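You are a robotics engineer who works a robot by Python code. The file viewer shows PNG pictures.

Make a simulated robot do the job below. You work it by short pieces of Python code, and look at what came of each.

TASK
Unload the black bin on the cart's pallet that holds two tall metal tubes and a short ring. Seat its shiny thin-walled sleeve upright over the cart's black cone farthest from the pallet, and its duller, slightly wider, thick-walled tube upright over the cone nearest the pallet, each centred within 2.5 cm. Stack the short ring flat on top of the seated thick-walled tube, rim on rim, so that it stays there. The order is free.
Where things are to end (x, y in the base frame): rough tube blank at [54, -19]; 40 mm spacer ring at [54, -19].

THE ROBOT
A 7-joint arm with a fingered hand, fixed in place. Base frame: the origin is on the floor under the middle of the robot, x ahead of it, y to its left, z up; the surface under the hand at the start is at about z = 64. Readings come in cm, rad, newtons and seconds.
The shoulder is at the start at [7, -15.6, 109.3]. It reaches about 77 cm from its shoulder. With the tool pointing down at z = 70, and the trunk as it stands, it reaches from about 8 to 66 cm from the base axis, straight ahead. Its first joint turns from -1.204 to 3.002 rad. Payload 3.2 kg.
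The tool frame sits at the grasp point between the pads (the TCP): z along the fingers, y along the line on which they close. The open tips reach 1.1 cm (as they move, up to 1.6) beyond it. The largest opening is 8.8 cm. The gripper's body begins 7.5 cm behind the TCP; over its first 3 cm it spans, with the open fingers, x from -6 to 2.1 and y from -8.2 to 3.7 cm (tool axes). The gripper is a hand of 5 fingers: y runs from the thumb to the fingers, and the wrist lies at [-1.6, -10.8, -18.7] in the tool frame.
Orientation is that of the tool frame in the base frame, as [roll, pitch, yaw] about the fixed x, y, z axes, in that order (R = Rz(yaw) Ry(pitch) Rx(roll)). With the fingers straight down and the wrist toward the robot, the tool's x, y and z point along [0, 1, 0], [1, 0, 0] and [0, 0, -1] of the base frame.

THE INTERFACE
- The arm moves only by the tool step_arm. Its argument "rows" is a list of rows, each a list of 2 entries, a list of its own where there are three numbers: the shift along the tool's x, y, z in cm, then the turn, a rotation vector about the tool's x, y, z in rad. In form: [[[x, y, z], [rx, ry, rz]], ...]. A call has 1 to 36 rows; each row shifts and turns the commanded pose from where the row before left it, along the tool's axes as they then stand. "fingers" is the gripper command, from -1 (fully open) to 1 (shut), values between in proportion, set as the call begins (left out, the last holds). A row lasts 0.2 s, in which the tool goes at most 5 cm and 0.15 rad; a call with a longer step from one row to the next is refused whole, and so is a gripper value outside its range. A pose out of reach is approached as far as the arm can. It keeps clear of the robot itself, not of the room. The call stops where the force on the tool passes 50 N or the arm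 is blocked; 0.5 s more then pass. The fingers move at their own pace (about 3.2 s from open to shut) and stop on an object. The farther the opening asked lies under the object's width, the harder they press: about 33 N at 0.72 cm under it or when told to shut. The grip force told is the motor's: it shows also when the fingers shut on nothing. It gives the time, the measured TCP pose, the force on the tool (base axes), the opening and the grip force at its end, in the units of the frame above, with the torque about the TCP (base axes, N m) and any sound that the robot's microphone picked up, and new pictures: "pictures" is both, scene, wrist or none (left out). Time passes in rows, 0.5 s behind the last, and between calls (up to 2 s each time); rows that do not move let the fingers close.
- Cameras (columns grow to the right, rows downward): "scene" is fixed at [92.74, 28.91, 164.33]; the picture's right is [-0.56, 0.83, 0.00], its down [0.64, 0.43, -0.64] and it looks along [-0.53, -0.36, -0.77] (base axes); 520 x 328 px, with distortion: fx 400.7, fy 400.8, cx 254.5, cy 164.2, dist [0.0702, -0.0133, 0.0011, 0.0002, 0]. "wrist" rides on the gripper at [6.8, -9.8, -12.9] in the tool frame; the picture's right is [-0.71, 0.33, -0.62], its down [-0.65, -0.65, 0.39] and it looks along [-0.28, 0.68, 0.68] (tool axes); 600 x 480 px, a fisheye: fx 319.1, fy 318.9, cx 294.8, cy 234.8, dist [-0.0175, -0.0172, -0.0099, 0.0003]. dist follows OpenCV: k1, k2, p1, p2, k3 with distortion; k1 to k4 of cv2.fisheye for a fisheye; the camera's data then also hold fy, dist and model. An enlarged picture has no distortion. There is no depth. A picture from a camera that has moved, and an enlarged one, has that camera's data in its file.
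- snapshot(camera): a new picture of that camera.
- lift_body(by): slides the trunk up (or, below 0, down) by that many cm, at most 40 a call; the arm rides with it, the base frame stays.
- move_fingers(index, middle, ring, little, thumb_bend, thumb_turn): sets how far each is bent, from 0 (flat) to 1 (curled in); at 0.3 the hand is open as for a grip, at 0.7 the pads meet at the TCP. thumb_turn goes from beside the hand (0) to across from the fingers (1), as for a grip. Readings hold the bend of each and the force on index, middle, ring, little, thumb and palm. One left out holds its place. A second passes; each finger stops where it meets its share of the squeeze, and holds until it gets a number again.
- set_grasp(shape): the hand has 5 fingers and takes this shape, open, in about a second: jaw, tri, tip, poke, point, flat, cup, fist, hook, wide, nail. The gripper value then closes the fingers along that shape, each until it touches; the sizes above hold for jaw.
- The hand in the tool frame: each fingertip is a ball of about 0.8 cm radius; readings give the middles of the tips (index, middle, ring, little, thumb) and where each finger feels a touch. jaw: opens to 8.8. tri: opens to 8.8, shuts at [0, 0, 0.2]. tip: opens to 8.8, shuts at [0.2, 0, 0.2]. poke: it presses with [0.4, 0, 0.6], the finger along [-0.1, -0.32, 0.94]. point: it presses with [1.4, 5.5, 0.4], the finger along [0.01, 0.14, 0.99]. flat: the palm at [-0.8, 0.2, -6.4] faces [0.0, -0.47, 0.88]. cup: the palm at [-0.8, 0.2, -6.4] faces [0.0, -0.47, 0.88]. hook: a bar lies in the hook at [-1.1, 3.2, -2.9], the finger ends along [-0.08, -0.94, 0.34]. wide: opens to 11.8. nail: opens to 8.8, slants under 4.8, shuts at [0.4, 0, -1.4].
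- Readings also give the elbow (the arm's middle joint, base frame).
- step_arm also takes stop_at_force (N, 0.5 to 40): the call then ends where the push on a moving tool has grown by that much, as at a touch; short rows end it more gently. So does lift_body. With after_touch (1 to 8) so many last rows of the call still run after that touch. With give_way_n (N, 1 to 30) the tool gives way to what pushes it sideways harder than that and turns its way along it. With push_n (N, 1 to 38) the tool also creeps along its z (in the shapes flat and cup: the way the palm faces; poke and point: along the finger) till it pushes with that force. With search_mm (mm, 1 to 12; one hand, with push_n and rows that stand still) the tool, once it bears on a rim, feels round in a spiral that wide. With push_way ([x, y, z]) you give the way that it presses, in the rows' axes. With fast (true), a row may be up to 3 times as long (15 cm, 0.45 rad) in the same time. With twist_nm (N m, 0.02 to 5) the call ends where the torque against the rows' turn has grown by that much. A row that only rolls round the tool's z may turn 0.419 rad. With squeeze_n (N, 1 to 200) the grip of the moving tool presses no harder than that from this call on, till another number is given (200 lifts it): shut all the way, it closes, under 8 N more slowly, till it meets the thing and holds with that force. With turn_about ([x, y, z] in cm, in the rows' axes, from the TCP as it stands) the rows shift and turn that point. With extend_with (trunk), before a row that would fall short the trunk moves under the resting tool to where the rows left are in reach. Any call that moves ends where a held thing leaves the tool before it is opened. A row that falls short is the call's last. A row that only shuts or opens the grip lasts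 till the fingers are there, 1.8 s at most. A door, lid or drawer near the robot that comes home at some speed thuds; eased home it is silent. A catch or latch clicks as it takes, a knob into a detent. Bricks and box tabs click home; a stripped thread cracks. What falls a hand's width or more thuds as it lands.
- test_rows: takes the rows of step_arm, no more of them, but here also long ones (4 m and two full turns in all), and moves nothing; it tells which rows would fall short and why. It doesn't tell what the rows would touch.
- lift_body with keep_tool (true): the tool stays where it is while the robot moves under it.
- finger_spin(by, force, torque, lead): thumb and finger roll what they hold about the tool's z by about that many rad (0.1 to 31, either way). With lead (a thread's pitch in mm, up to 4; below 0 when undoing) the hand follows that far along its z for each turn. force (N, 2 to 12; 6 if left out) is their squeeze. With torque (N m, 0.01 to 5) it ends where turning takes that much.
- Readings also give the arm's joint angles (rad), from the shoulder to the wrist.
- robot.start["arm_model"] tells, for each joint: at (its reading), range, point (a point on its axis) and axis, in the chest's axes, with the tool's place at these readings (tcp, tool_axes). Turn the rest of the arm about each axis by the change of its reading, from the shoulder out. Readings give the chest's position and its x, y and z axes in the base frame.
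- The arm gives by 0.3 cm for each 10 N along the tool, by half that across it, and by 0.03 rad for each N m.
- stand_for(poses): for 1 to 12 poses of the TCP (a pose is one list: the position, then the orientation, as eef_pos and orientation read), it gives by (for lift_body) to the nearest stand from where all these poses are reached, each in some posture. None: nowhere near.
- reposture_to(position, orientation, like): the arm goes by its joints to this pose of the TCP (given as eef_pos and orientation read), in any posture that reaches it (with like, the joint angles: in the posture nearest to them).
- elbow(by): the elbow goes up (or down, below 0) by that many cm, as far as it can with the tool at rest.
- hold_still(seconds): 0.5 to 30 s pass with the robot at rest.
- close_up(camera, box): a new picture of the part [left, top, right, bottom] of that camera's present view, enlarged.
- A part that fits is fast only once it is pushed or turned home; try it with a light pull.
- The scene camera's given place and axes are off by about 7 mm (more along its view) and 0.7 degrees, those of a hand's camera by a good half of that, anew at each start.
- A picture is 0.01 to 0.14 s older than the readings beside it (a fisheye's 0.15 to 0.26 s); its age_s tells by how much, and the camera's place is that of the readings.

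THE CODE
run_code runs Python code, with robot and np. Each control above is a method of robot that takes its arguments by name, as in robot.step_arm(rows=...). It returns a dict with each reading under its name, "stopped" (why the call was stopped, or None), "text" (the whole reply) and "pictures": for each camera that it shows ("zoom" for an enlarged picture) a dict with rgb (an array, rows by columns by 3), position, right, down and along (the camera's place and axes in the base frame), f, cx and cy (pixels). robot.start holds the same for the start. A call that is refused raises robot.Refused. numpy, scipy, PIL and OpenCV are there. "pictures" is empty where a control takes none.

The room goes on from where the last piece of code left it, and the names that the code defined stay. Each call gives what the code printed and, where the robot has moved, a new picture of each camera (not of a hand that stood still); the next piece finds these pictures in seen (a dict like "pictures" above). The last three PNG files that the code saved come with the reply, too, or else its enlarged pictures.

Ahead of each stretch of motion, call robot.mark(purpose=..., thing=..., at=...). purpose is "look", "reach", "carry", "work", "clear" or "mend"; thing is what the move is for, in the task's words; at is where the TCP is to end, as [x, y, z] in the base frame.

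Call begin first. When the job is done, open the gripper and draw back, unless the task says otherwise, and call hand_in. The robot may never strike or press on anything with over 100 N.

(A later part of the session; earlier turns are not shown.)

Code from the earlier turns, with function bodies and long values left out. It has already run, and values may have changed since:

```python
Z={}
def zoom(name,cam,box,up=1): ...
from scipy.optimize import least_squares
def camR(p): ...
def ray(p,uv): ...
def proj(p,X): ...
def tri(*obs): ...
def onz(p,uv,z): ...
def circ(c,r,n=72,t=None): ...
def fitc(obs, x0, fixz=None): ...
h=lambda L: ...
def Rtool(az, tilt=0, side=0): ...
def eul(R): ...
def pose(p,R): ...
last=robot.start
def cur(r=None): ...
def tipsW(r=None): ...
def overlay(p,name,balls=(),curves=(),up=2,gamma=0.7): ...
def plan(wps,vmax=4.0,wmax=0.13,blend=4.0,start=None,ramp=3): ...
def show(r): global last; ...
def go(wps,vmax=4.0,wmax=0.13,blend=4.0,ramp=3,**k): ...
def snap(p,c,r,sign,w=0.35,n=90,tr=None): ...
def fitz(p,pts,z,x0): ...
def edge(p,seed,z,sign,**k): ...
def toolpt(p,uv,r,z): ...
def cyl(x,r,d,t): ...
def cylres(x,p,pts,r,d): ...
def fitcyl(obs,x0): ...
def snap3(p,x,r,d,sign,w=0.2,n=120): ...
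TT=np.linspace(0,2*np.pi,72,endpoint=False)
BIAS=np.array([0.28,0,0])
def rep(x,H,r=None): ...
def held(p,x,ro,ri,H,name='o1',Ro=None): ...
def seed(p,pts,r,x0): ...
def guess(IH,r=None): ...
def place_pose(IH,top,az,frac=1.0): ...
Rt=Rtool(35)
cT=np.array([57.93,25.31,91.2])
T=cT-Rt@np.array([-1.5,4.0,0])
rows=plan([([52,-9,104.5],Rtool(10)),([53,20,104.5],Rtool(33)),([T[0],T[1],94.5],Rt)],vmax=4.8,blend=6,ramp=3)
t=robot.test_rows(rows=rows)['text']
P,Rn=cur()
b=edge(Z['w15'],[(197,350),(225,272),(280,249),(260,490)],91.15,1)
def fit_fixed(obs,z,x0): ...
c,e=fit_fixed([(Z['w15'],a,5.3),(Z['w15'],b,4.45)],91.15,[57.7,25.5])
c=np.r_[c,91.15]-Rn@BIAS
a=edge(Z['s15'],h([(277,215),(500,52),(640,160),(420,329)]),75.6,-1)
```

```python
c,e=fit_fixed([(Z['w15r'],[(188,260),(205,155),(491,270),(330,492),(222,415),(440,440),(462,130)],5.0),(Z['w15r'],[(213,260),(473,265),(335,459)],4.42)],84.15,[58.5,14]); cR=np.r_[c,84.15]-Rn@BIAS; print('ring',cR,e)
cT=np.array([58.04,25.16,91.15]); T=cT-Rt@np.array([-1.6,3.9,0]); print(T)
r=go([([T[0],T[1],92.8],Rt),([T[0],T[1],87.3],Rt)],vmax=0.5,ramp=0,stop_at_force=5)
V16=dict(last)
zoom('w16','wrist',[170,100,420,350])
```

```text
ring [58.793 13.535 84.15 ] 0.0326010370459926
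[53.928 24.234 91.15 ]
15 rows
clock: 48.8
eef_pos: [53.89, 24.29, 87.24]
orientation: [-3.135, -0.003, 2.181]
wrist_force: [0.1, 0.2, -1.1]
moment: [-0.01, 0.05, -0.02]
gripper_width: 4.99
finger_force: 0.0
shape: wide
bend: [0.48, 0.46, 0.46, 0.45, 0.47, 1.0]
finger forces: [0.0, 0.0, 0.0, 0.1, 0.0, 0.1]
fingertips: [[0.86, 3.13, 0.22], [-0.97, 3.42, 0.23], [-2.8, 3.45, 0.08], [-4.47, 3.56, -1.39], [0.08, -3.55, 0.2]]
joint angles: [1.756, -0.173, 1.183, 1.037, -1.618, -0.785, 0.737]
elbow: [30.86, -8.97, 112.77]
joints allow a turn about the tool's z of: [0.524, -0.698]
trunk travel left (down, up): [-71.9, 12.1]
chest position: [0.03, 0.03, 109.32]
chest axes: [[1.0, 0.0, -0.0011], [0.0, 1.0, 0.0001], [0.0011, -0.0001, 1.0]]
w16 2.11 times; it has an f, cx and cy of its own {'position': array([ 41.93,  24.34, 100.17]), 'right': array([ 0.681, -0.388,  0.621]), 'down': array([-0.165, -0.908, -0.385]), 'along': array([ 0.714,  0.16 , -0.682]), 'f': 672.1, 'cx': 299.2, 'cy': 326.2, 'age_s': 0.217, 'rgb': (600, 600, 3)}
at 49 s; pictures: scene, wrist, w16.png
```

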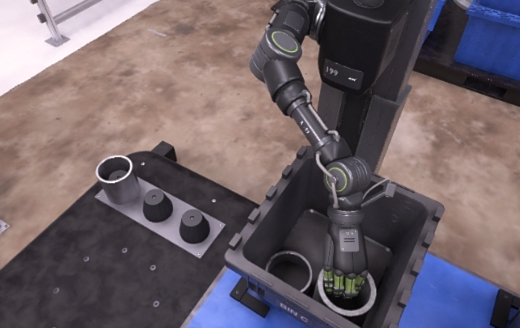

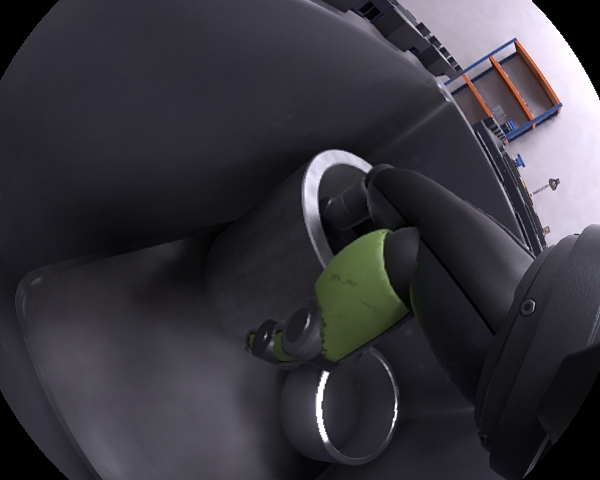

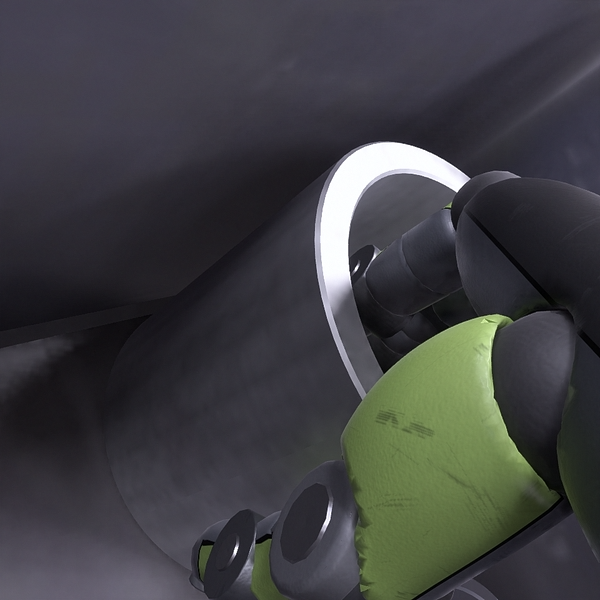

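```python
show(robot.move_fingers(index=0.95,middle=0.95,ring=0.9,thumb_bend=0.85))
zoom('w17','wrist',[170,100,420,350])
zoom('s17','scene',[290,230,400,328],2)
```

```text
clock: 50.1
eef_pos: [53.87, 24.26, 87.2]
orientation: [-3.132, -0.004, 2.184]
wrist_force: [0.3, 0.7, -0.7]
mean force: [-0.44, -0.42, -0.09]
moment: [-0.01, 0.11, 0.11]
gripper_width: 0.92
finger_force: 29.9
shape: fingers
bend: [0.68, 0.75, 0.74, 0.45, 0.68, 0.93]
finger forces: [16.5, 9.4, 7.2, 0.1, 27.8, 0.1]
fingertips: [[0.94, 1.19, 0.07], [-1.08, 0.22, -0.68], [-2.8, 0.07, -0.66], [-4.57, 3.55, -1.48], [0.96, -1.27, 0.36]]
touch: [[1.38, 0.89, 0.16], [-0.73, -0.32, -0.08], [-3.03, -0.29, -0.61], -, [0.71, -0.79, 0.24]]
joint angles: [1.752, -0.173, 1.185, 1.031, -1.611, -0.787, 0.726]
elbow: [30.86, -8.97, 112.77]
trunk travel left (down, up): [-71.9, 12.1]
chest position: [0.08, 0.04, 109.32]
chest axes: [[1.0, 0.0, -0.0015], [0.0, 1.0, 0.0], [0.0015, 0.0, 1.0]]
w17 2.11 times; it has an f, cx and cy of its own {'position': array([ 42.09,  24.13, 100.15]), 'right': array([ 0.685, -0.388,  0.617]), 'down': array([-0.165, -0.907, -0.387]), 'along': array([ 0.71 ,  0.163, -0.685]), 'f': 672.1, 'cx': 299.2, 'cy': 326.2, 'age_s': 0.236, 'rgb': (600, 600, 3)}
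s17 3.39 times; it has an f, cx and cy of its own {'position': array([ 92.74,  28.91, 164.33]), 'right': array([-0.562,  0.827,  0.   ]), 'down': array([ 0.638,  0.434, -0.636]), 'along': array([-0.526, -0.357, -0.772]), 'f': 1356.9, 'cx': -43.0, 'cy': -220.3, 'age_s': 0.138, 'rgb': (327, 520, 3)}
at 50 s; pictures: scene, wrist, w17.png, s17.png
```

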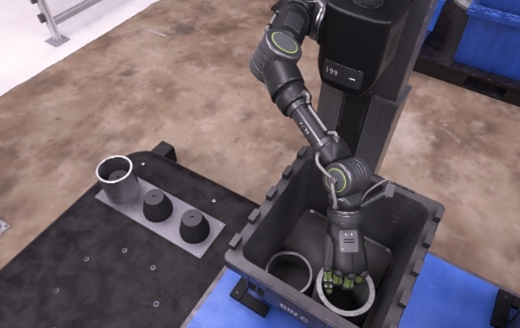

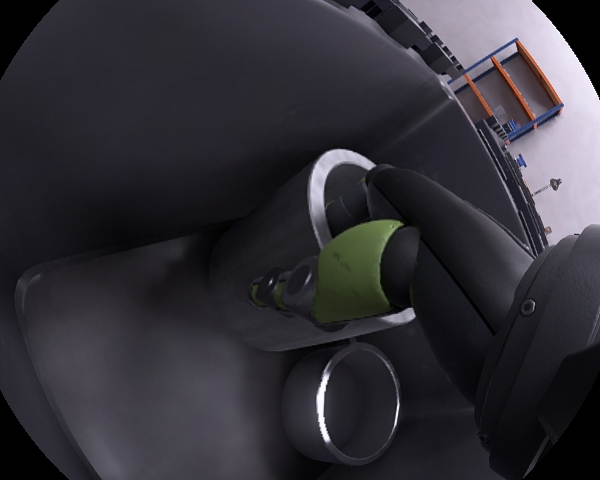

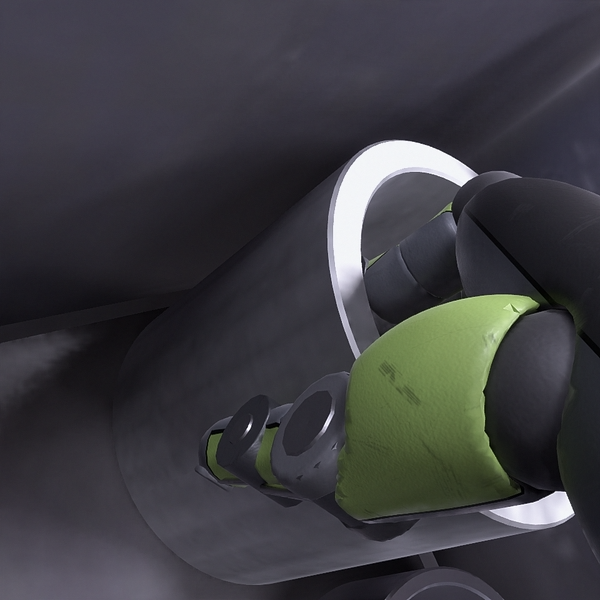

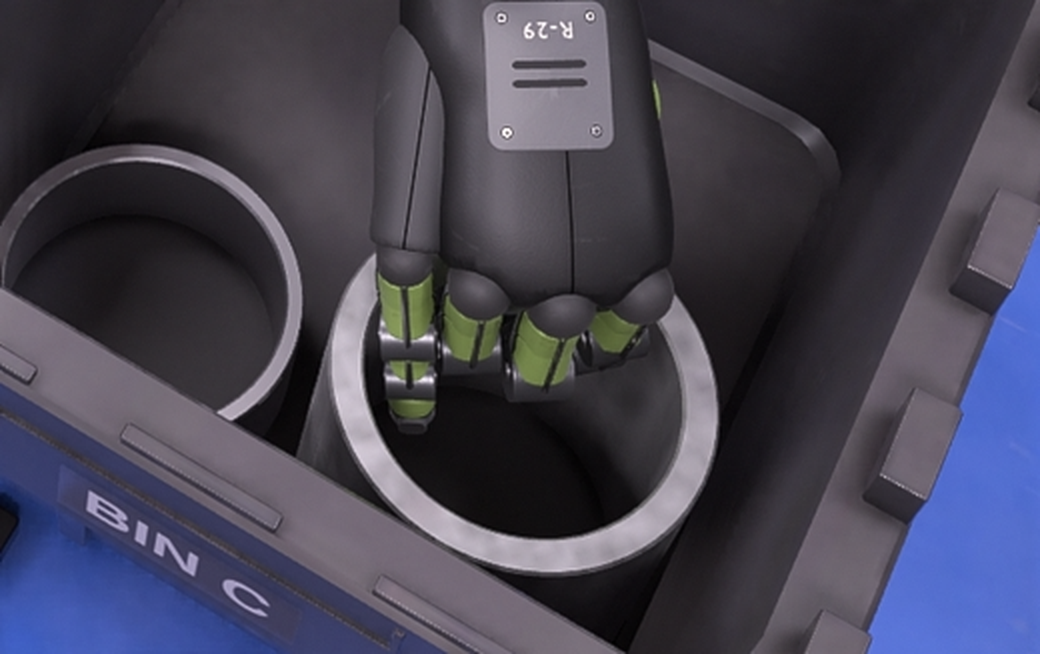

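```python
V17=dict(last)
robot.mark(purpose='carry',thing='thick-walled tube',at=[50.3,-18,71.7])
r=go([([53.5,24.0,90.3],Rt)],vmax=1.0,ramp=1)
V18=dict(last)
zoom('w18','wrist',[170,110,430,370])
zoom('s18','scene',[290,220,400,328],2)
```

```text
5 rows
clock: 52.1
eef_pos: [53.47, 24.21, 90.19]
orientation: [-3.141, 0.005, 2.174]
wrist_force: [0.3, -0.3, -8.6]
moment: [-0.03, 0.36, 0.0]
gripper_width: 0.94
finger_force: 31.3
shape: fingers
bend: [0.68, 0.76, 0.74, 0.45, 0.69, 0.93]
finger forces: [17.8, 9.1, 6.0, 0.0, 29.0, 0.1]
fingertips: [[0.94, 1.19, 0.07], [-1.07, 0.12, -0.68], [-2.85, 0.11, -0.67], [-4.57, 3.55, -1.48], [1.09, -1.33, 0.28]]
touch: [[1.41, 0.87, 0.16], [-0.73, -0.42, -0.21], [-2.96, -0.43, -0.73], -, [0.79, -0.79, 0.41]]
joint angles: [1.836, -0.143, 1.203, 1.103, -1.588, -0.822, 0.757]
elbow: [30.6, -9.55, 114.61]
joints allow a turn about the tool's z of: [0.524, -0.873]
trunk travel left (down, up): [-71.9, 12.1]
chest position: [0.31, 0.05, 109.26]
chest axes: [[1.0, 0.0, -0.0024], [0.0, 1.0, -0.0006], [0.0024, 0.0006, 1.0]]
w18 2.01 times; it has an f, cx and cy of its own {'position': array([ 41.39,  24.15, 103.04]), 'right': array([ 0.673, -0.39 ,  0.628]), 'down': array([-0.168, -0.908, -0.384]), 'along': array([ 0.72 ,  0.153, -0.677]), 'f': 641.9, 'cx': 286.1, 'cy': 286.1, 'age_s': 0.242, 'rgb': (600, 600, 3)}
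s18 3.07 times; it has an f, cx and cy of its own {'position': array([ 92.74,  28.91, 164.33]), 'right': array([-0.562,  0.827,  0.   ]), 'down': array([ 0.638,  0.434, -0.636]), 'along': array([-0.526, -0.357, -0.772]), 'f': 1231.1, 'cx': -15.0, 'cy': -169.5, 'age_s': 0.112, 'rgb': (327, 520, 3)}
at 52 s; pictures: scene, wrist, w18.png, s18.png
```

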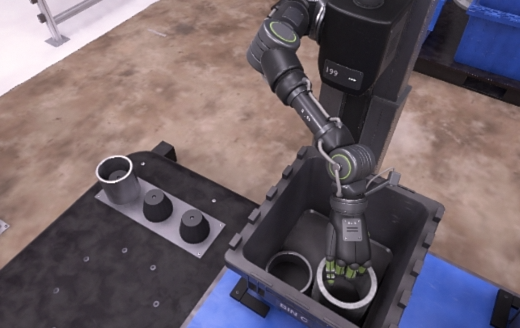

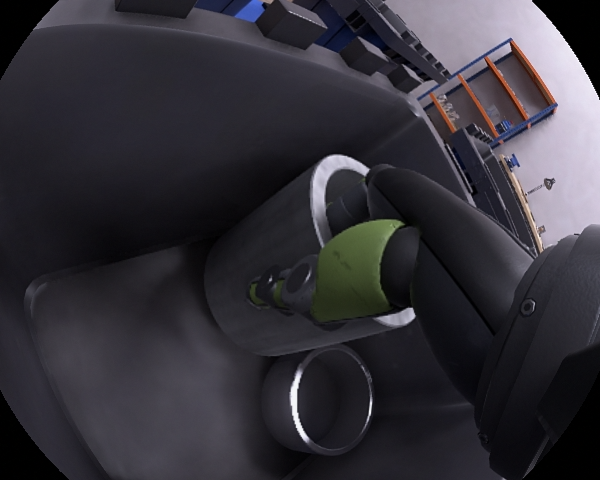

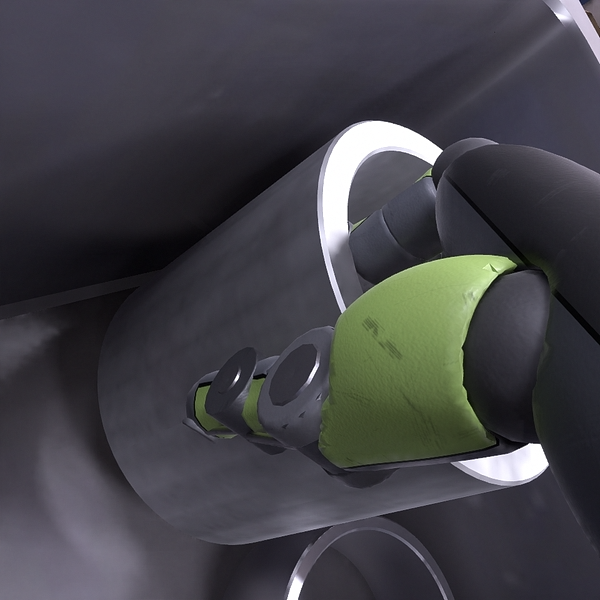

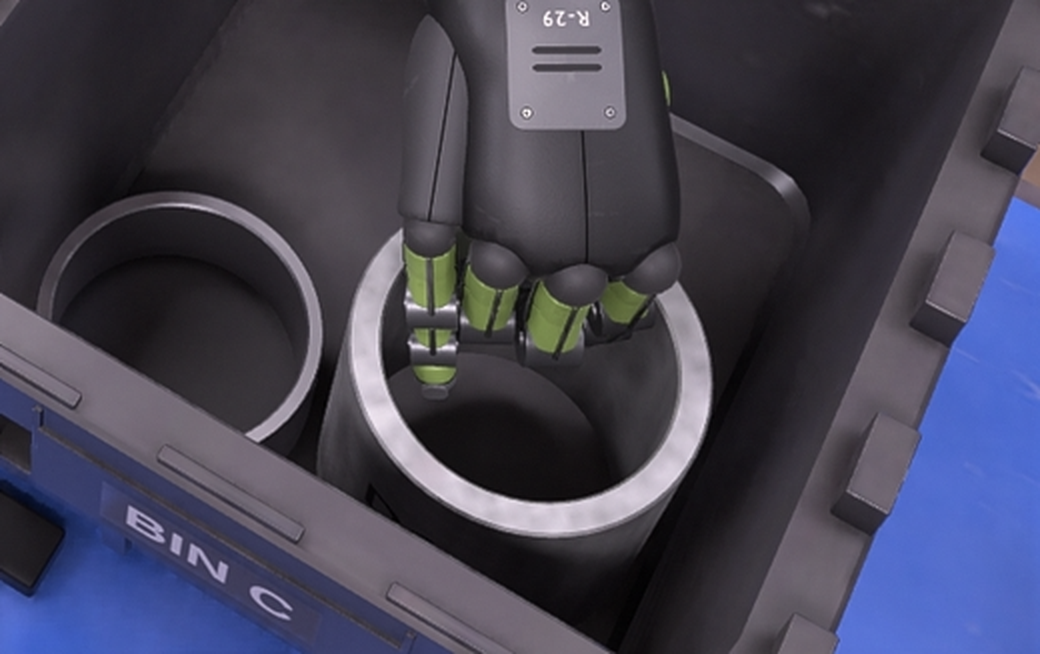

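```python
t_o=[(317,205),(325,160),(345,131),(372,120),(410,129),(324,255),(338,302),(470,478),(500,486),(530,481)]
t_i=[(349,205),(360,168),(390,151),(420,160),(353,255)]
t_b=[(98,380),(106,335),(106,435),(135,490),(180,530),(225,544)]
def tubefit(p,x0):
    x,e=fitcyl([(p,t_o,5.4,0.1),(p,t_i,4.4,0.1),(p,t_b,5.4,10.9)],x0); print(e)
    overlay(p,'o1',(),[cyl(x,5.4,0.1,TT),cyl(x,4.4,0.1,TT),cyl(x,5.4,10.9,TT)],gamma=0.55); return x
x18=tubefit(Z['w18'],np.array([57.5,25,94,0,0])); IHT=rep(x18,11)
near=np.array([54.46,-18.56])
w=[place_pose(IHT,[56,22.5,113.5],33),place_pose(IHT,[54.5,-3,113.5],20),place_pose(IHT,[*near,97],10),place_pose(IHT,[*near,84.5],10)]
rows=plan(w,vmax=3.8,blend=4,ramp=4); t=robot.test_rows(rows=rows)['text']; print(len(rows),t)
print(robot.test_rows(rows=plan(w+[place_pose(IHT,[*near,75],10)],vmax=5,ramp=0))['text'],w[-1][0])
```

```text
0.013921162320746028
top [57.728 24.73  93.97 ] axis [ 0.044 -0.003  0.999] tilt deg 2.5 bottom [57.241 24.768 82.981] | tool: top [-2.006  3.799 -3.773] axis [-0.033  0.034 -0.999]
25 every row is in reach
fingertips at the last pose, as now bent (base frame): [[51.7, -16.4, 80.5], [51.0, -18.6, 81.2], [51.3, -20.4, 81.4], [54.9, -21.3, 82.4], [49.3, -16.7, 80.2]]
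every row is in reach
fingertips at the last pose, as now bent (base frame): [[51.8, -16.3, 71.0], [51.1, -18.6, 71.7], [51.4, -20.3, 71.9], [55.0, -21.3, 72.9], [49.4, -16.7, 70.7]] [ 50.521 -17.347  80.537]
at 52 s; pictures: scene, wrist, o1.png
```

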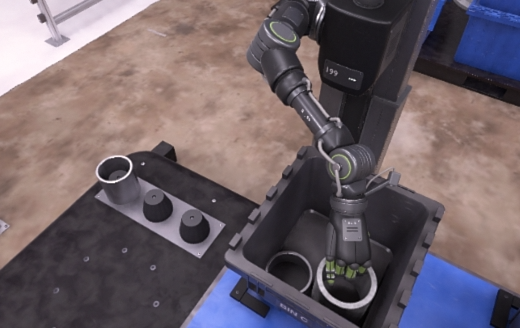

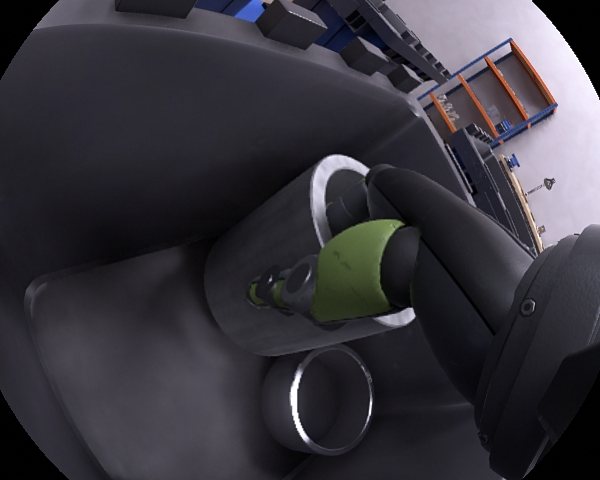

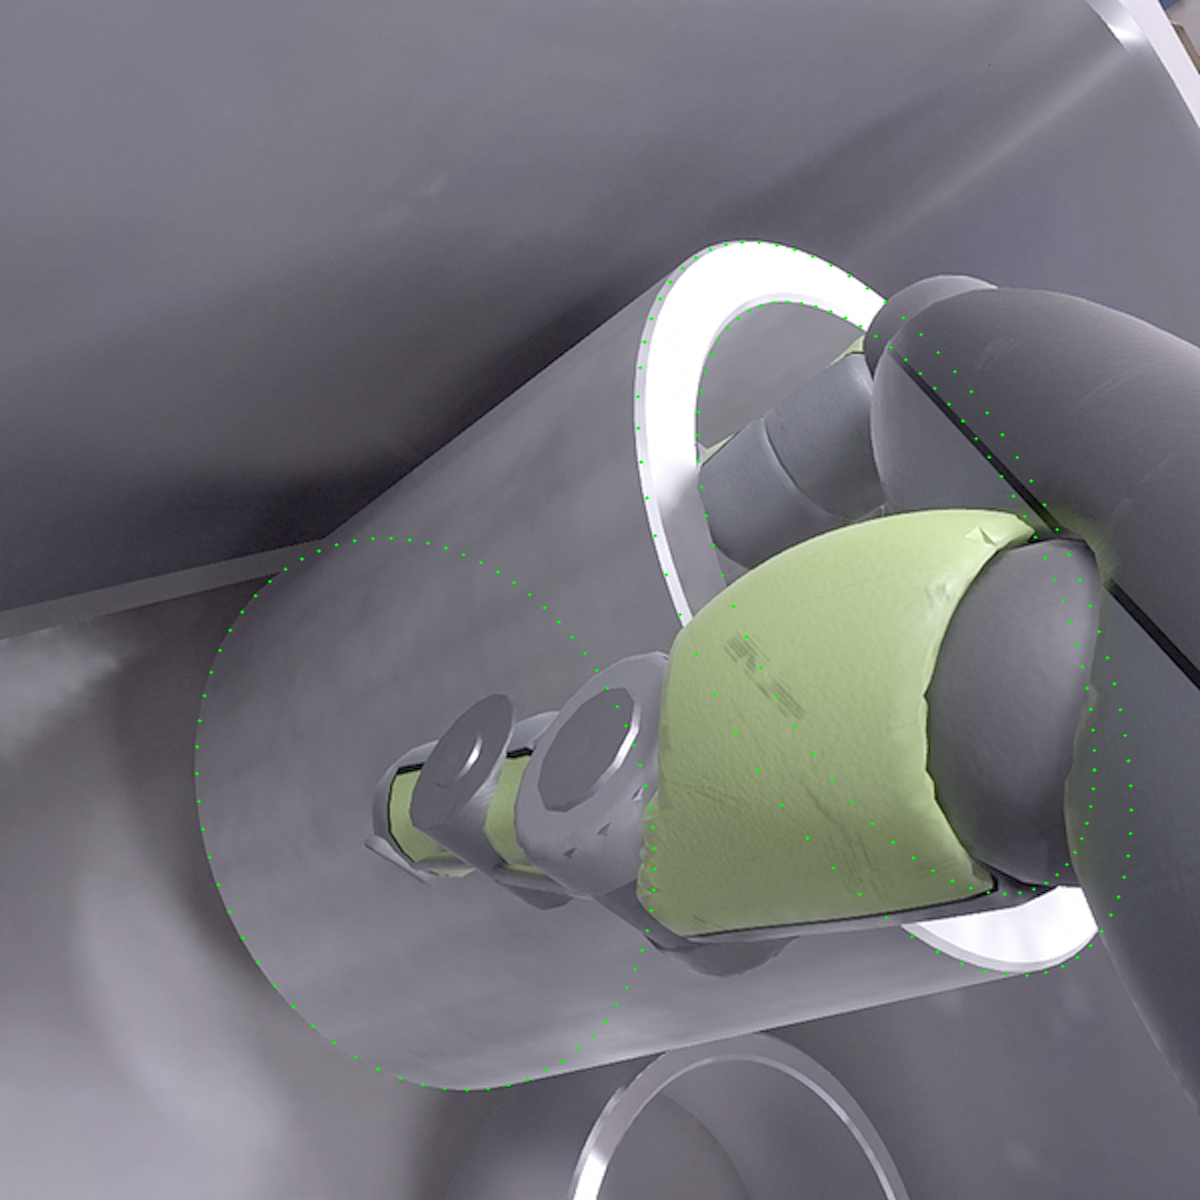

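```python
robot.mark(purpose='carry',thing='thick-walled tube',at=[50.5,-17.3,71.4])
show(robot.step_arm(rows=rows))
V19=dict(last)
zoom('w19','wrist',[170,110,430,370])
x19=tubefit(Z['w19'],guess(IHT)); IH19=rep(x19,11)
zoom('w19b','wrist',[110,180,390,460])
zoom('s19','scene',[135,160,235,265],2)
```

```text
clock: 58.2
eef_pos: [50.84, -17.65, 80.69]
orientation: [3.101, 0.026, 1.749]
wrist_force: [-1.2, -0.1, -9.5]
moment: [0.09, 0.42, 0.02]
gripper_width: 0.95
finger_force: 31.0
shape: fingers
bend: [0.69, 0.76, 0.75, 0.45, 0.69, 0.92]
finger forces: [18.0, 9.3, 6.1, 0.1, 29.5, 0.0]
fingertips: [[0.99, 1.07, 0.06], [-1.12, 0.08, -0.7], [-2.9, -0.02, -0.72], [-4.57, 3.55, -1.48], [1.11, -1.32, 0.4]]
touch: [[1.4, 0.81, 0.16], [-0.64, -0.46, -0.3], [-2.95, -0.5, -0.73], -, [0.79, -0.85, 0.4]]
joint angles: [1.885, 1.216, 0.883, 2.018, -2.279, -0.689, 0.99]
elbow: [17.42, -38.2, 110.98]
joints allow a turn about the tool's z of: [2.618, -0.175]
trunk travel left (down, up): [-71.9, 12.1]
chest position: [0.21, -0.28, 109.19]
chest axes: [[1.0, 0.0, -0.0019], [0.0, 1.0, 0.002], [0.0019, -0.002, 1.0]]
w19 2.01 times; it has an f, cx and cy of its own {'position': array([ 39.37, -12.47,  92.85]), 'right': array([ 0.425, -0.625,  0.655]), 'down': array([-0.51 , -0.763, -0.397]), 'along': array([ 0.748, -0.166, -0.642]), 'f': 641.9, 'cx': 286.1, 'cy': 286.1, 'age_s': 0.214, 'rgb': (600, 600, 3)}
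0.013921133345633052
top [ 54.881 -18.787  84.541] axis [-0.005 -0.008  1.   ] tilt deg 0.5 bottom [ 54.938 -18.7    73.542] | tool: top [-1.935  3.926 -3.646] axis [-0.033  0.034 -0.999]
w19b 1.47 times; it has an f, cx and cy of its own {'position': array([ 39.37, -12.47,  92.85]), 'right': array([ 0.425, -0.625,  0.655]), 'down': array([-0.51 , -0.763, -0.397]), 'along': array([ 0.748, -0.166, -0.642]), 'f': 470.4, 'cx': 416.6, 'cy': 93.3, 'age_s': 0.214, 'rgb': (600, 600, 3)}
s19 3.14 times; it has an f, cx and cy of its own {'position': array([ 92.74,  28.91, 164.33]), 'right': array([-0.562,  0.827,  0.   ]), 'down': array([ 0.638,  0.434, -0.636]), 'along': array([-0.526, -0.357, -0.772]), 'f': 1256.7, 'cx': 476.6, 'cy': 13.0, 'age_s': 0.117, 'rgb': (327, 520, 3)}
at 58 s; pictures: scene, wrist, o1.png, w19b.png, s19.png
```

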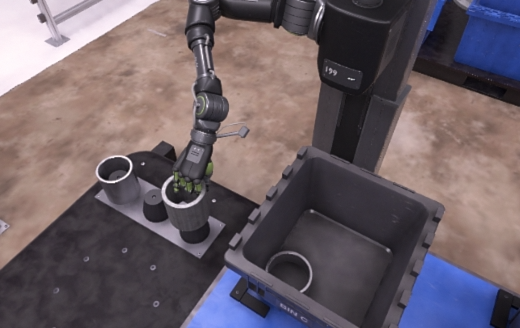

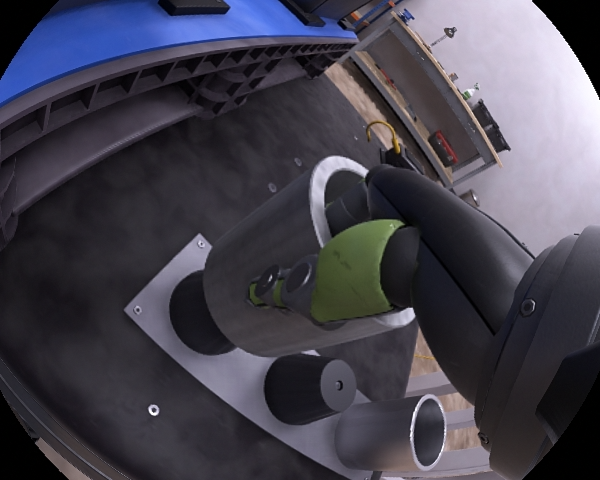

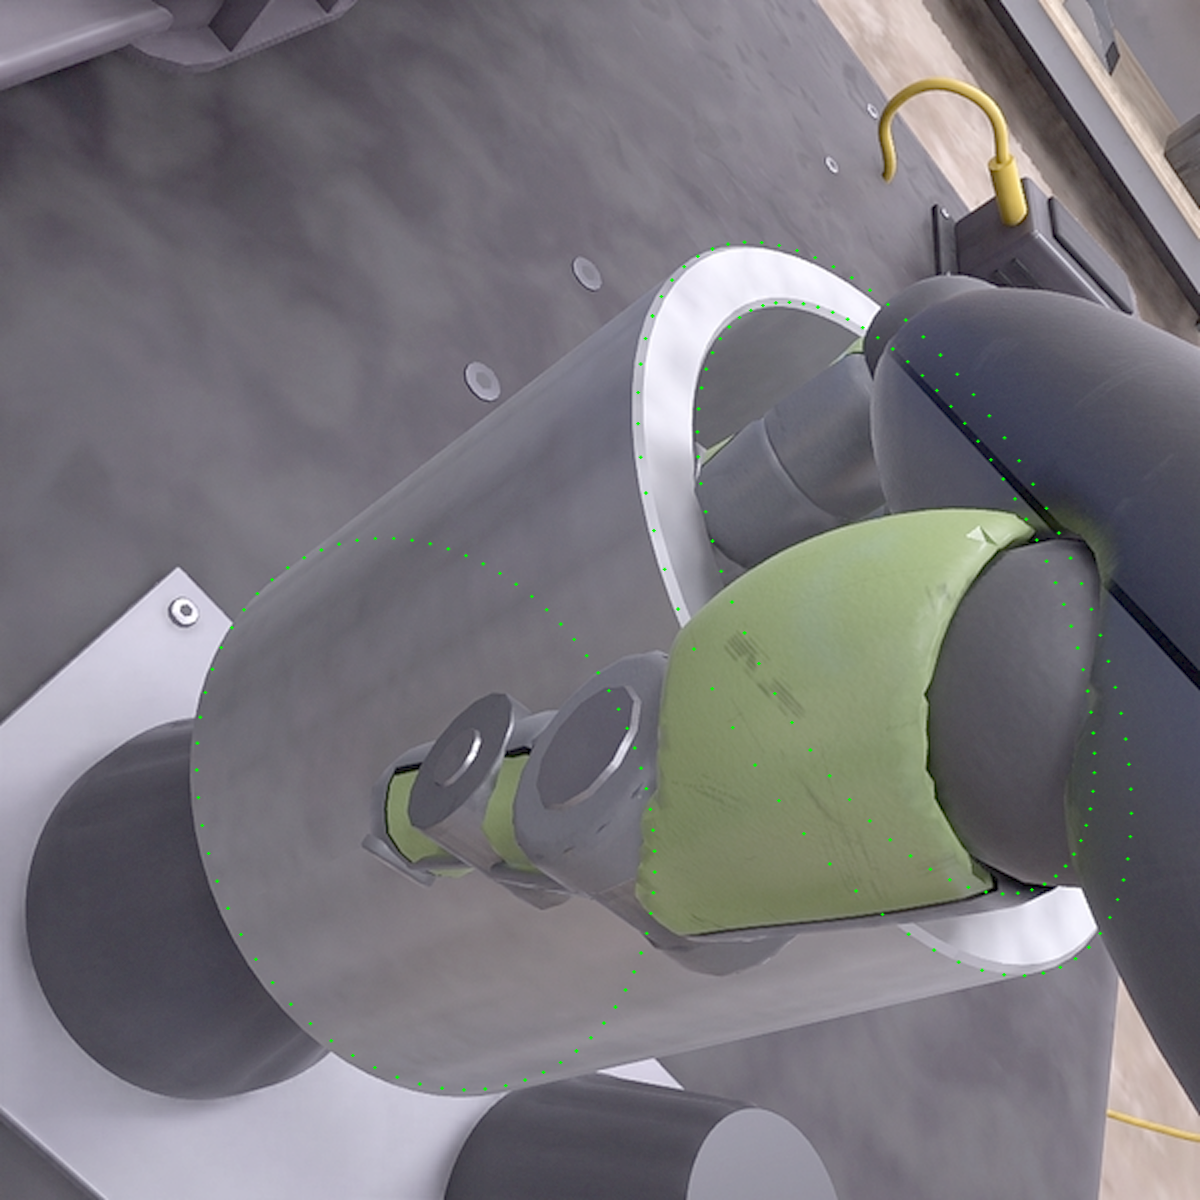

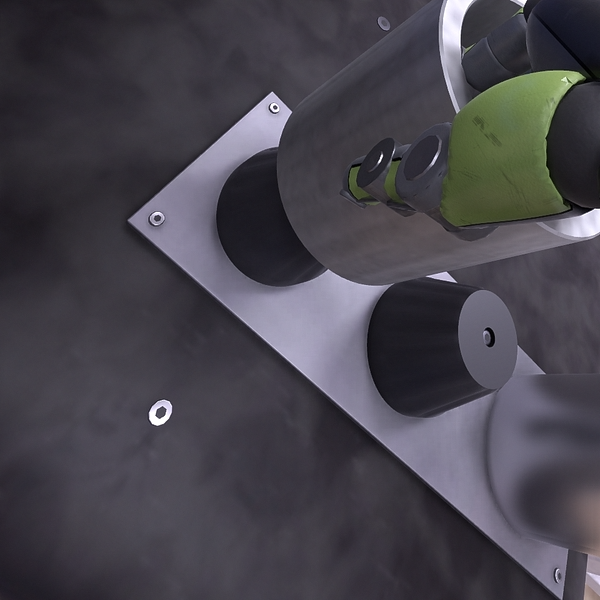

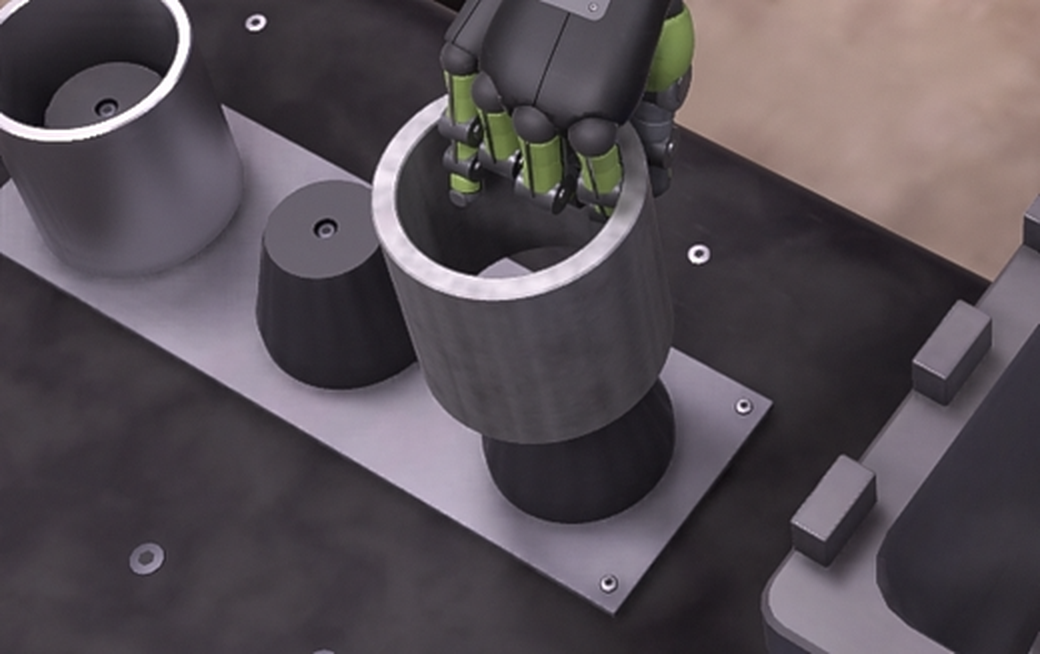

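```python
P,Rn=cur()
cb=h([(26,915),(50,820),(110,752),(165,724),(50,1010),(110,1070),(205,1099),(290,1078)])
for z in (64.4,64.7,65):
    x,_=fitc([(Z['w19'],cb,0)],[54,-18,z,4],fixz=z); print(z,x[:2]-(Rn@BIAS)[:2],x[3], (onz(Z['w19b'],[(157,218.5),(274.5,107.5)],z)-Rn@BIAS).ravel())
print(onz(Z['w19b'],(489,337.5),71.4)-Rn@BIAS)
t_o=h([(631,410),(648,320),(690,265),(742,246),(815,264),(644,510),(671,604),(935,955),(1000,974),(1060,963)]);t_i=h([(694,410),(717,338),(780,307),(835,322),(701,510)]);t_b=h([(191,765),(208,670),(206,870),(263,985),(355,1067),(455,1096)])
x19=tubefit(Z['w19'],guess(IHT)); IH19=rep(x19,11)
import os; os.remove('o1.png')
```

```text
64.4 [ 54.753 -18.517] 4.445087342600113 [ 49.113 -13.366  64.407  59.595 -12.749  64.407]
64.7 [ 54.592 -18.456] 4.398217037109736 [ 49.011 -13.36   64.707  59.382 -12.749  64.707]
65 [ 54.43  -18.395] 4.3513433381305235 [ 48.909 -13.353  65.007  59.169 -12.749  65.007]
[ 55.167 -31.626  71.407]
0.013454968516014354
top [ 54.876 -18.791  84.44 ] axis [ 0.005 -0.007  1.   ] tilt deg 0.5 bottom [ 54.821 -18.717  73.441] | tool: top [-1.936  3.916 -3.545] axis [-0.034  0.044 -0.998]
at 58 s; pictures: none, as the robot has not moved
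```

```python
P,Rp=cur(); T=P+[-0.25,0.24,0]
r=go([(T-[0,0,2.5],Rp),(T-[0,0,7.3],Rp)],vmax=2,ramp=2)
r=go([(T-[0,0,10.2],Rp)],vmax=0.3,ramp=0,stop_at_force=9)
zoom('s20','scene',[150,175,235,265],2)
zoom('w20','wrist',[170,110,430,370])
```

```text
6 rows
clock: 59.7
eef_pos: [50.59, -17.31, 73.27]
orientation: [3.101, 0.026, 1.749]
wrist_force: [0.1, -1.0, -9.4]
moment: [0.14, 0.4, 0.03]
gripper_width: 0.95
finger_force: 31.2
shape: fingers
bend: [0.69, 0.76, 0.75, 0.45, 0.69, 0.92]
finger forces: [18.0, 9.3, 6.1, 0.0, 29.5, 0.1]
fingertips: [[0.99, 1.07, 0.06], [-1.12, 0.08, -0.7], [-2.9, -0.02, -0.72], [-4.57, 3.55, -1.48], [1.11, -1.32, 0.4]]
touch: [[1.44, 0.8, 0.11], [-0.76, -0.39, -0.32], [-3.02, -0.54, -0.7], -, [0.86, -0.84, 0.46]]
joint angles: [1.62, 1.117, 0.929, 1.89, -2.567, -0.583, 1.23]
elbow: [19.99, -36.82, 108.52]
joints allow a turn about the tool's z of: [2.793, -0.349]
trunk travel left (down, up): [-71.9, 12.1]
chest position: [0.26, -0.11, 109.48]
chest axes: [[1.0, 0.0, -0.0021], [0.0, 1.0, 0.0019], [0.0021, -0.0019, 1.0]]
10 rows
clock: 62.2
eef_pos: [50.49, -17.28, 71.77]
orientation: [3.098, 0.026, 1.749]
wrist_force: [-0.9, 0.1, -4.8]
moment: [0.15, 0.34, 0.02]
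gripper_width: 0.92
finger_force: 32.1
shape: fingers
bend: [0.69, 0.76, 0.75, 0.45, 0.69, 0.92]
finger forces: [18.6, 9.2, 5.9, 0.1, 30.4, 0.0]
fingertips: [[0.99, 1.07, 0.06], [-1.12, 0.08, -0.7], [-2.9, -0.02, -0.72], [-4.57, 3.55, -1.48], [1.2, -1.28, 0.39]]
touch: [[1.39, 0.83, 0.11], [-0.72, -0.55, -0.24], [-2.99, -0.53, -0.72], -, [0.8, -0.93, 0.49]]
joint angles: [1.559, 1.084, 0.939, 1.845, -2.637, -0.56, 1.295]
elbow: [20.64, -36.57, 107.93]
joints allow a turn about the tool's z of: [2.793, -2.269]
trunk travel left (down, up): [-72.1, 11.9]
chest position: [0.16, -0.21, 109.56]
chest axes: [[1.0, 0.0, -0.0011], [0.0, 1.0, 0.0017], [0.0011, -0.0017, 1.0]]
stopped in row 10: the force on the tool changed by as much as was asked; the commanded pose now lies on the row's line, as far along as the tool got
s20 3.66 times; it has an f, cx and cy of its own {'position': array([ 92.74,  28.91, 164.33]), 'right': array([-0.562,  0.827,  0.   ]), 'down': array([ 0.638,  0.434, -0.636]), 'along': array([-0.526, -0.357, -0.772]), 'f': 1465.3, 'cx': 485.5, 'cy': -39.2, 'age_s': 0.107, 'rgb': (327, 520, 3)}
w20 2.01 times; it has an f, cx and cy of its own {'position': array([ 39.03, -12.16,  83.79]), 'right': array([ 0.421, -0.627,  0.655]), 'down': array([-0.51 , -0.761, -0.401]), 'along': array([ 0.75 , -0.165, -0.64 ]), 'f': 641.9, 'cx': 286.1, 'cy': 286.1, 'age_s': 0.238, 'rgb': (600, 600, 3)}
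at 62 s; pictures: scene, wrist, s20.png, w20.png
```

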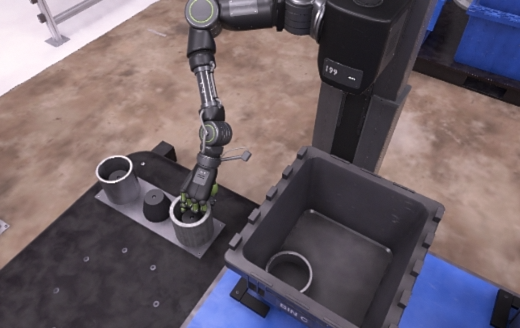

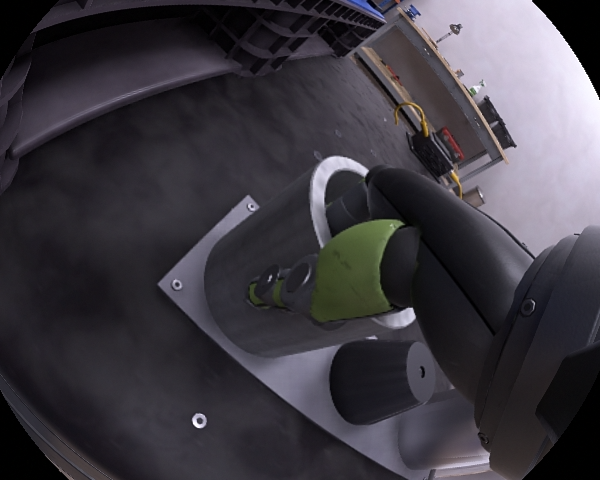

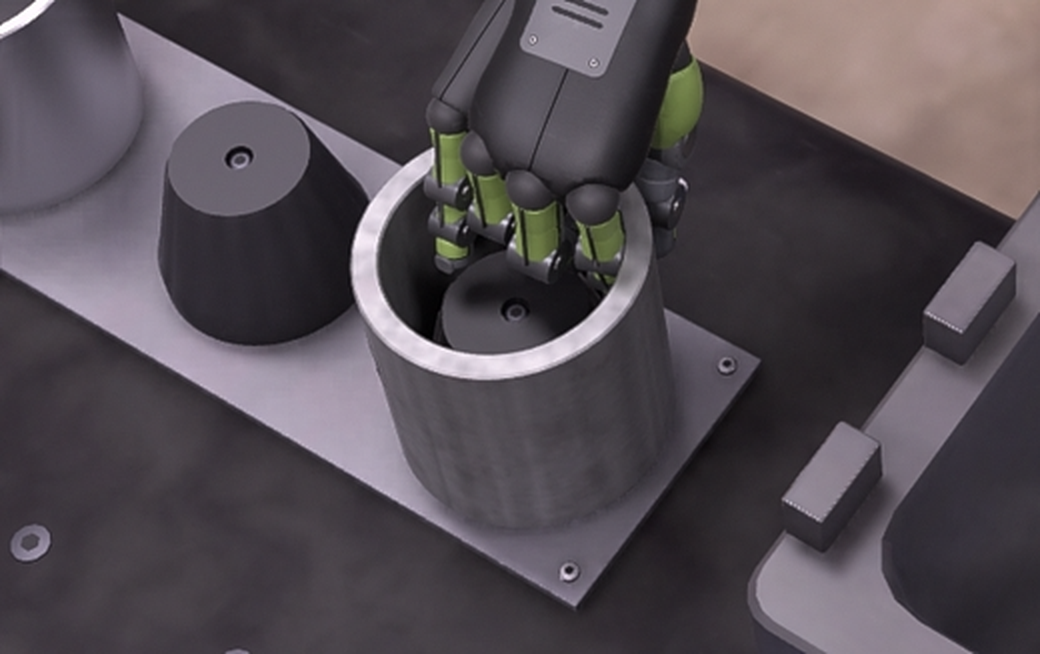

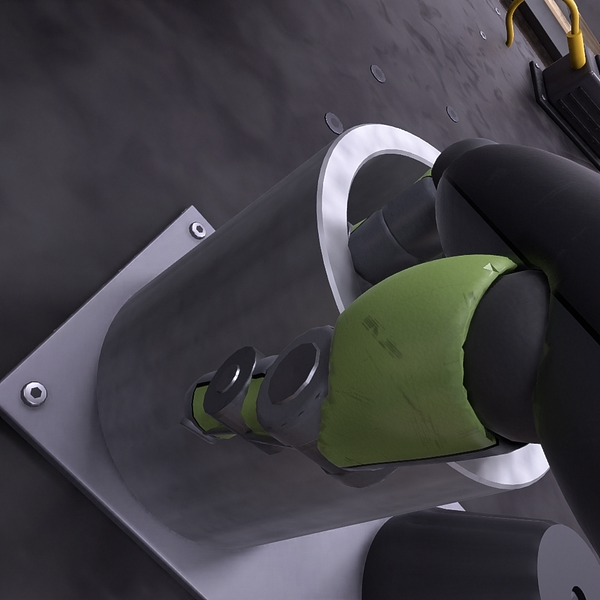

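```python
robot.mark(purpose='clear',thing='thick-walled tube',at=[50.8,-17.3,80])
show(robot.move_fingers(index=0.655,middle=0.735,ring=0.73,thumb_bend=0.48))
zoom('s21','scene',[150,175,235,265],2)
```

```text
clock: 63.4
eef_pos: [50.66, -17.48, 71.65]
orientation: [3.096, 0.033, 1.747]
wrist_force: [2.1, -1.6, 0.3]
mean force: [-0.19, 0.09, -1.09]
moment: [0.03, 0.02, -0.08]
gripper_width: 3.16
finger_force: 1.4
shape: fingers
bend: [0.68, 0.74, 0.74, 0.45, 0.55, 1.0]
finger forces: [2.7, 0.0, 0.1, 0.0, 0.0, 0.0]
fingertips: [[1.02, 1.04, 0.11], [-1.1, 0.43, -0.34], [-2.95, 0.24, -0.62], [-4.57, 3.55, -1.48], [-0.15, -3.48, 0.21]]
touch: [[1.63, 0.78, -1.09], -, -, -, -]
joint angles: [1.56, 1.079, 0.939, 1.84, -2.639, -0.565, 1.295]
elbow: [20.42, -36.42, 107.81]
trunk travel left (down, up): [-72.1, 11.9]
chest position: [0.17, -0.2, 109.57]
chest axes: [[1.0, 0.0, -0.0011], [0.0, 1.0, 0.0016], [0.0011, -0.0016, 1.0]]
s21 3.66 times; it has an f, cx and cy of its own {'position': array([ 92.74,  28.91, 164.33]), 'right': array([-0.562,  0.827,  0.   ]), 'down': array([ 0.638,  0.434, -0.636]), 'along': array([-0.526, -0.357, -0.772]), 'f': 1465.3, 'cx': 485.5, 'cy': -39.2, 'age_s': 0.118, 'rgb': (327, 520, 3)}
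at 63 s; pictures: scene, wrist, s21.png
```

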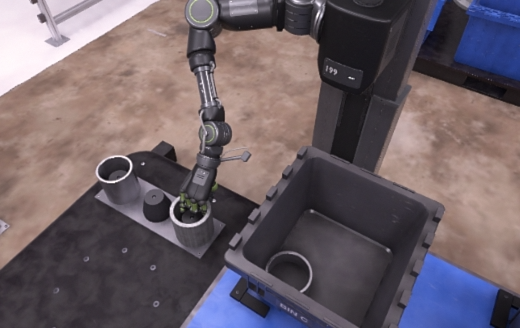

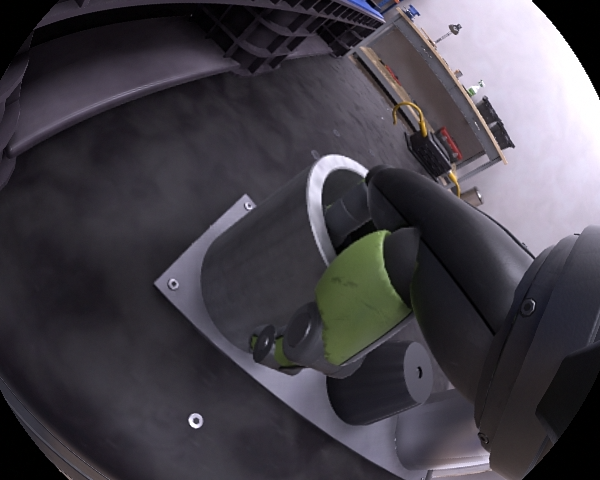

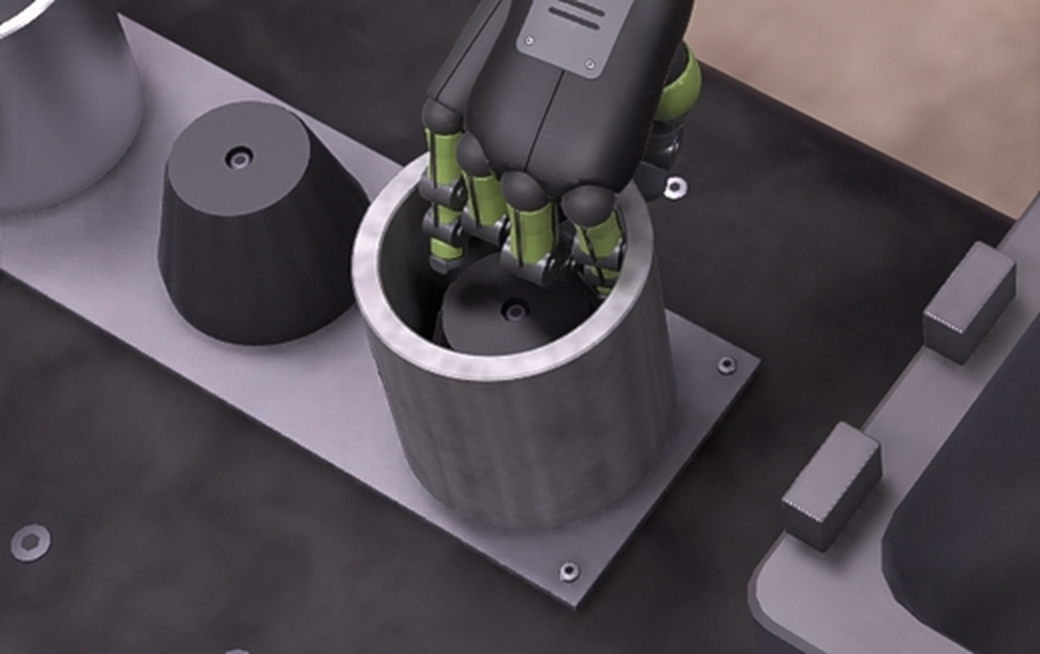

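```python
show(robot.lift_body(by=7))
Rr=Rtool(-8); T=cR-Rr@np.array([-1.3,4.0,0]); print(T)
robot.mark(purpose='reach',thing='short ring',at=[float(T[0]),float(T[1]),82.0])
w=[([52,-9,104],Rtool(3)),([54.8,15.4,104],Rr),([T[0],T[1],88.5],Rr)]
rows=plan(w,vmax=4.6,blend=6,ramp=3)
t=robot.test_rows(rows=plan(w+[([T[0],T[1],82],Rr)],vmax=4.6,blend=6))['text']; print(len(rows),t)
if 'every row is in reach' in t and not last['stopped']:
    show(robot.step_arm(rows=rows,fingers=0.15,squeeze_n=14))
    V22=dict(last)
    zoom('w22','wrist',[190,160,400,370])
    zoom('s22','scene',[150,185,235,265],2)
    zoom('s22b','scene',[230,90,390,290],2)
```

```text
clock: 64.8
eef_pos: [50.5, -17.41, 78.49]
orientation: [3.099, 0.031, 1.753]
wrist_force: [0.1, -0.2, 0.2]
moment: [-0.01, -0.01, -0.03]
gripper_width: 2.66
finger_force: 0.0
shape: fingers
bend: [0.71, 0.73, 0.73, 0.45, 0.55, 1.0]
finger forces: [0.0, 0.1, 0.0, 0.0, 0.0, 0.0]
fingertips: [[1.05, 0.72, -0.05], [-0.97, 0.26, -0.09], [-2.91, 0.24, -0.38], [-4.57, 3.55, -1.48], [-0.08, -3.34, 0.18]]
joint angles: [1.567, 1.077, 0.927, 1.841, -2.644, -0.56, 1.304]
elbow: [20.97, -36.83, 114.59]
trunk travel left (down, up): [-79.1, 4.9]
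chest position: [-0.02, -0.26, 116.47]
chest axes: [[1.0, 0.0, -0.0007], [0.0, 1.0, 0.0015], [0.0007, -0.0015, 1.0]]
[55.012 15.379 84.15 ]
18 every row is in reach
fingertips at the last pose, as now bent (base frame): [[56.0, 16.3, 81.9], [55.3, 14.4, 82.0], [54.9, 12.6, 82.3], [58.0, 10.5, 83.4], [51.9, 15.8, 81.7]]
clock: 69.7
eef_pos: [55.21, 15.48, 88.65]
orientation: [-3.139, -0.002, 1.429]
wrist_force: [-0.2, 0.7, 0.2]
moment: [0.01, 0.01, 0.01]
gripper_width: 5.36
finger_force: 0.2
shape: wide
bend: [0.5, 0.48, 0.47, 0.47, 0.47, 1.0]
finger forces: [0.1, 0.0, 0.0, 0.1, 0.1, 0.0]
fingertips: [[0.91, 3.21, 0.24], [-1.01, 3.34, 0.35], [-2.88, 3.29, 0.05], [-4.51, 3.28, -1.42], [-0.05, -3.4, 0.23]]
joint angles: [1.691, -0.131, 1.087, 1.155, -1.946, -1.112, 1.635]
elbow: [31.17, -9.94, 118.18]
joints allow a turn about the tool's z of: [0.349, -1.745]
trunk travel left (down, up): [-79.1, 4.9]
chest position: [0.04, -0.12, 116.51]
chest axes: [[1.0, 0.0, -0.001], [0.0, 1.0, 0.0002], [0.001, -0.0002, 1.0]]
w22 2.56 times; it has an f, cx and cy of its own {'position': array([ 46.33,  23.56, 101.46]), 'right': array([ 0.23 , -0.749,  0.621]), 'down': array([-0.739, -0.55 , -0.39 ]), 'along': array([ 0.633, -0.369, -0.68 ]), 'f': 815.9, 'cx': 299.1, 'cy': 208.1, 'age_s': 0.228, 'rgb': (600, 600, 3)}
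s22 4.11 times; it has an f, cx and cy of its own {'position': array([ 92.74,  28.91, 164.33]), 'right': array([-0.562,  0.827,  0.   ]), 'down': array([ 0.638,  0.434, -0.636]), 'along': array([-0.526, -0.357, -0.772]), 'f': 1648.8, 'cx': 513.7, 'cy': -85.1, 'age_s': 0.131, 'rgb': (327, 520, 3)}
s22b 1.65 times; it has an f, cx and cy of its own {'position': array([ 92.74,  28.91, 164.33]), 'right': array([-0.562,  0.827,  0.   ]), 'down': array([ 0.638,  0.434, -0.636]), 'along': array([-0.526, -0.357, -0.772]), 'f': 659.8, 'cx': 169.5, 'cy': 121.8, 'age_s': 0.131, 'rgb': (327, 520, 3)}
at 70 s; pictures: scene, wrist, w22.png, s22.png, s22b.png
```

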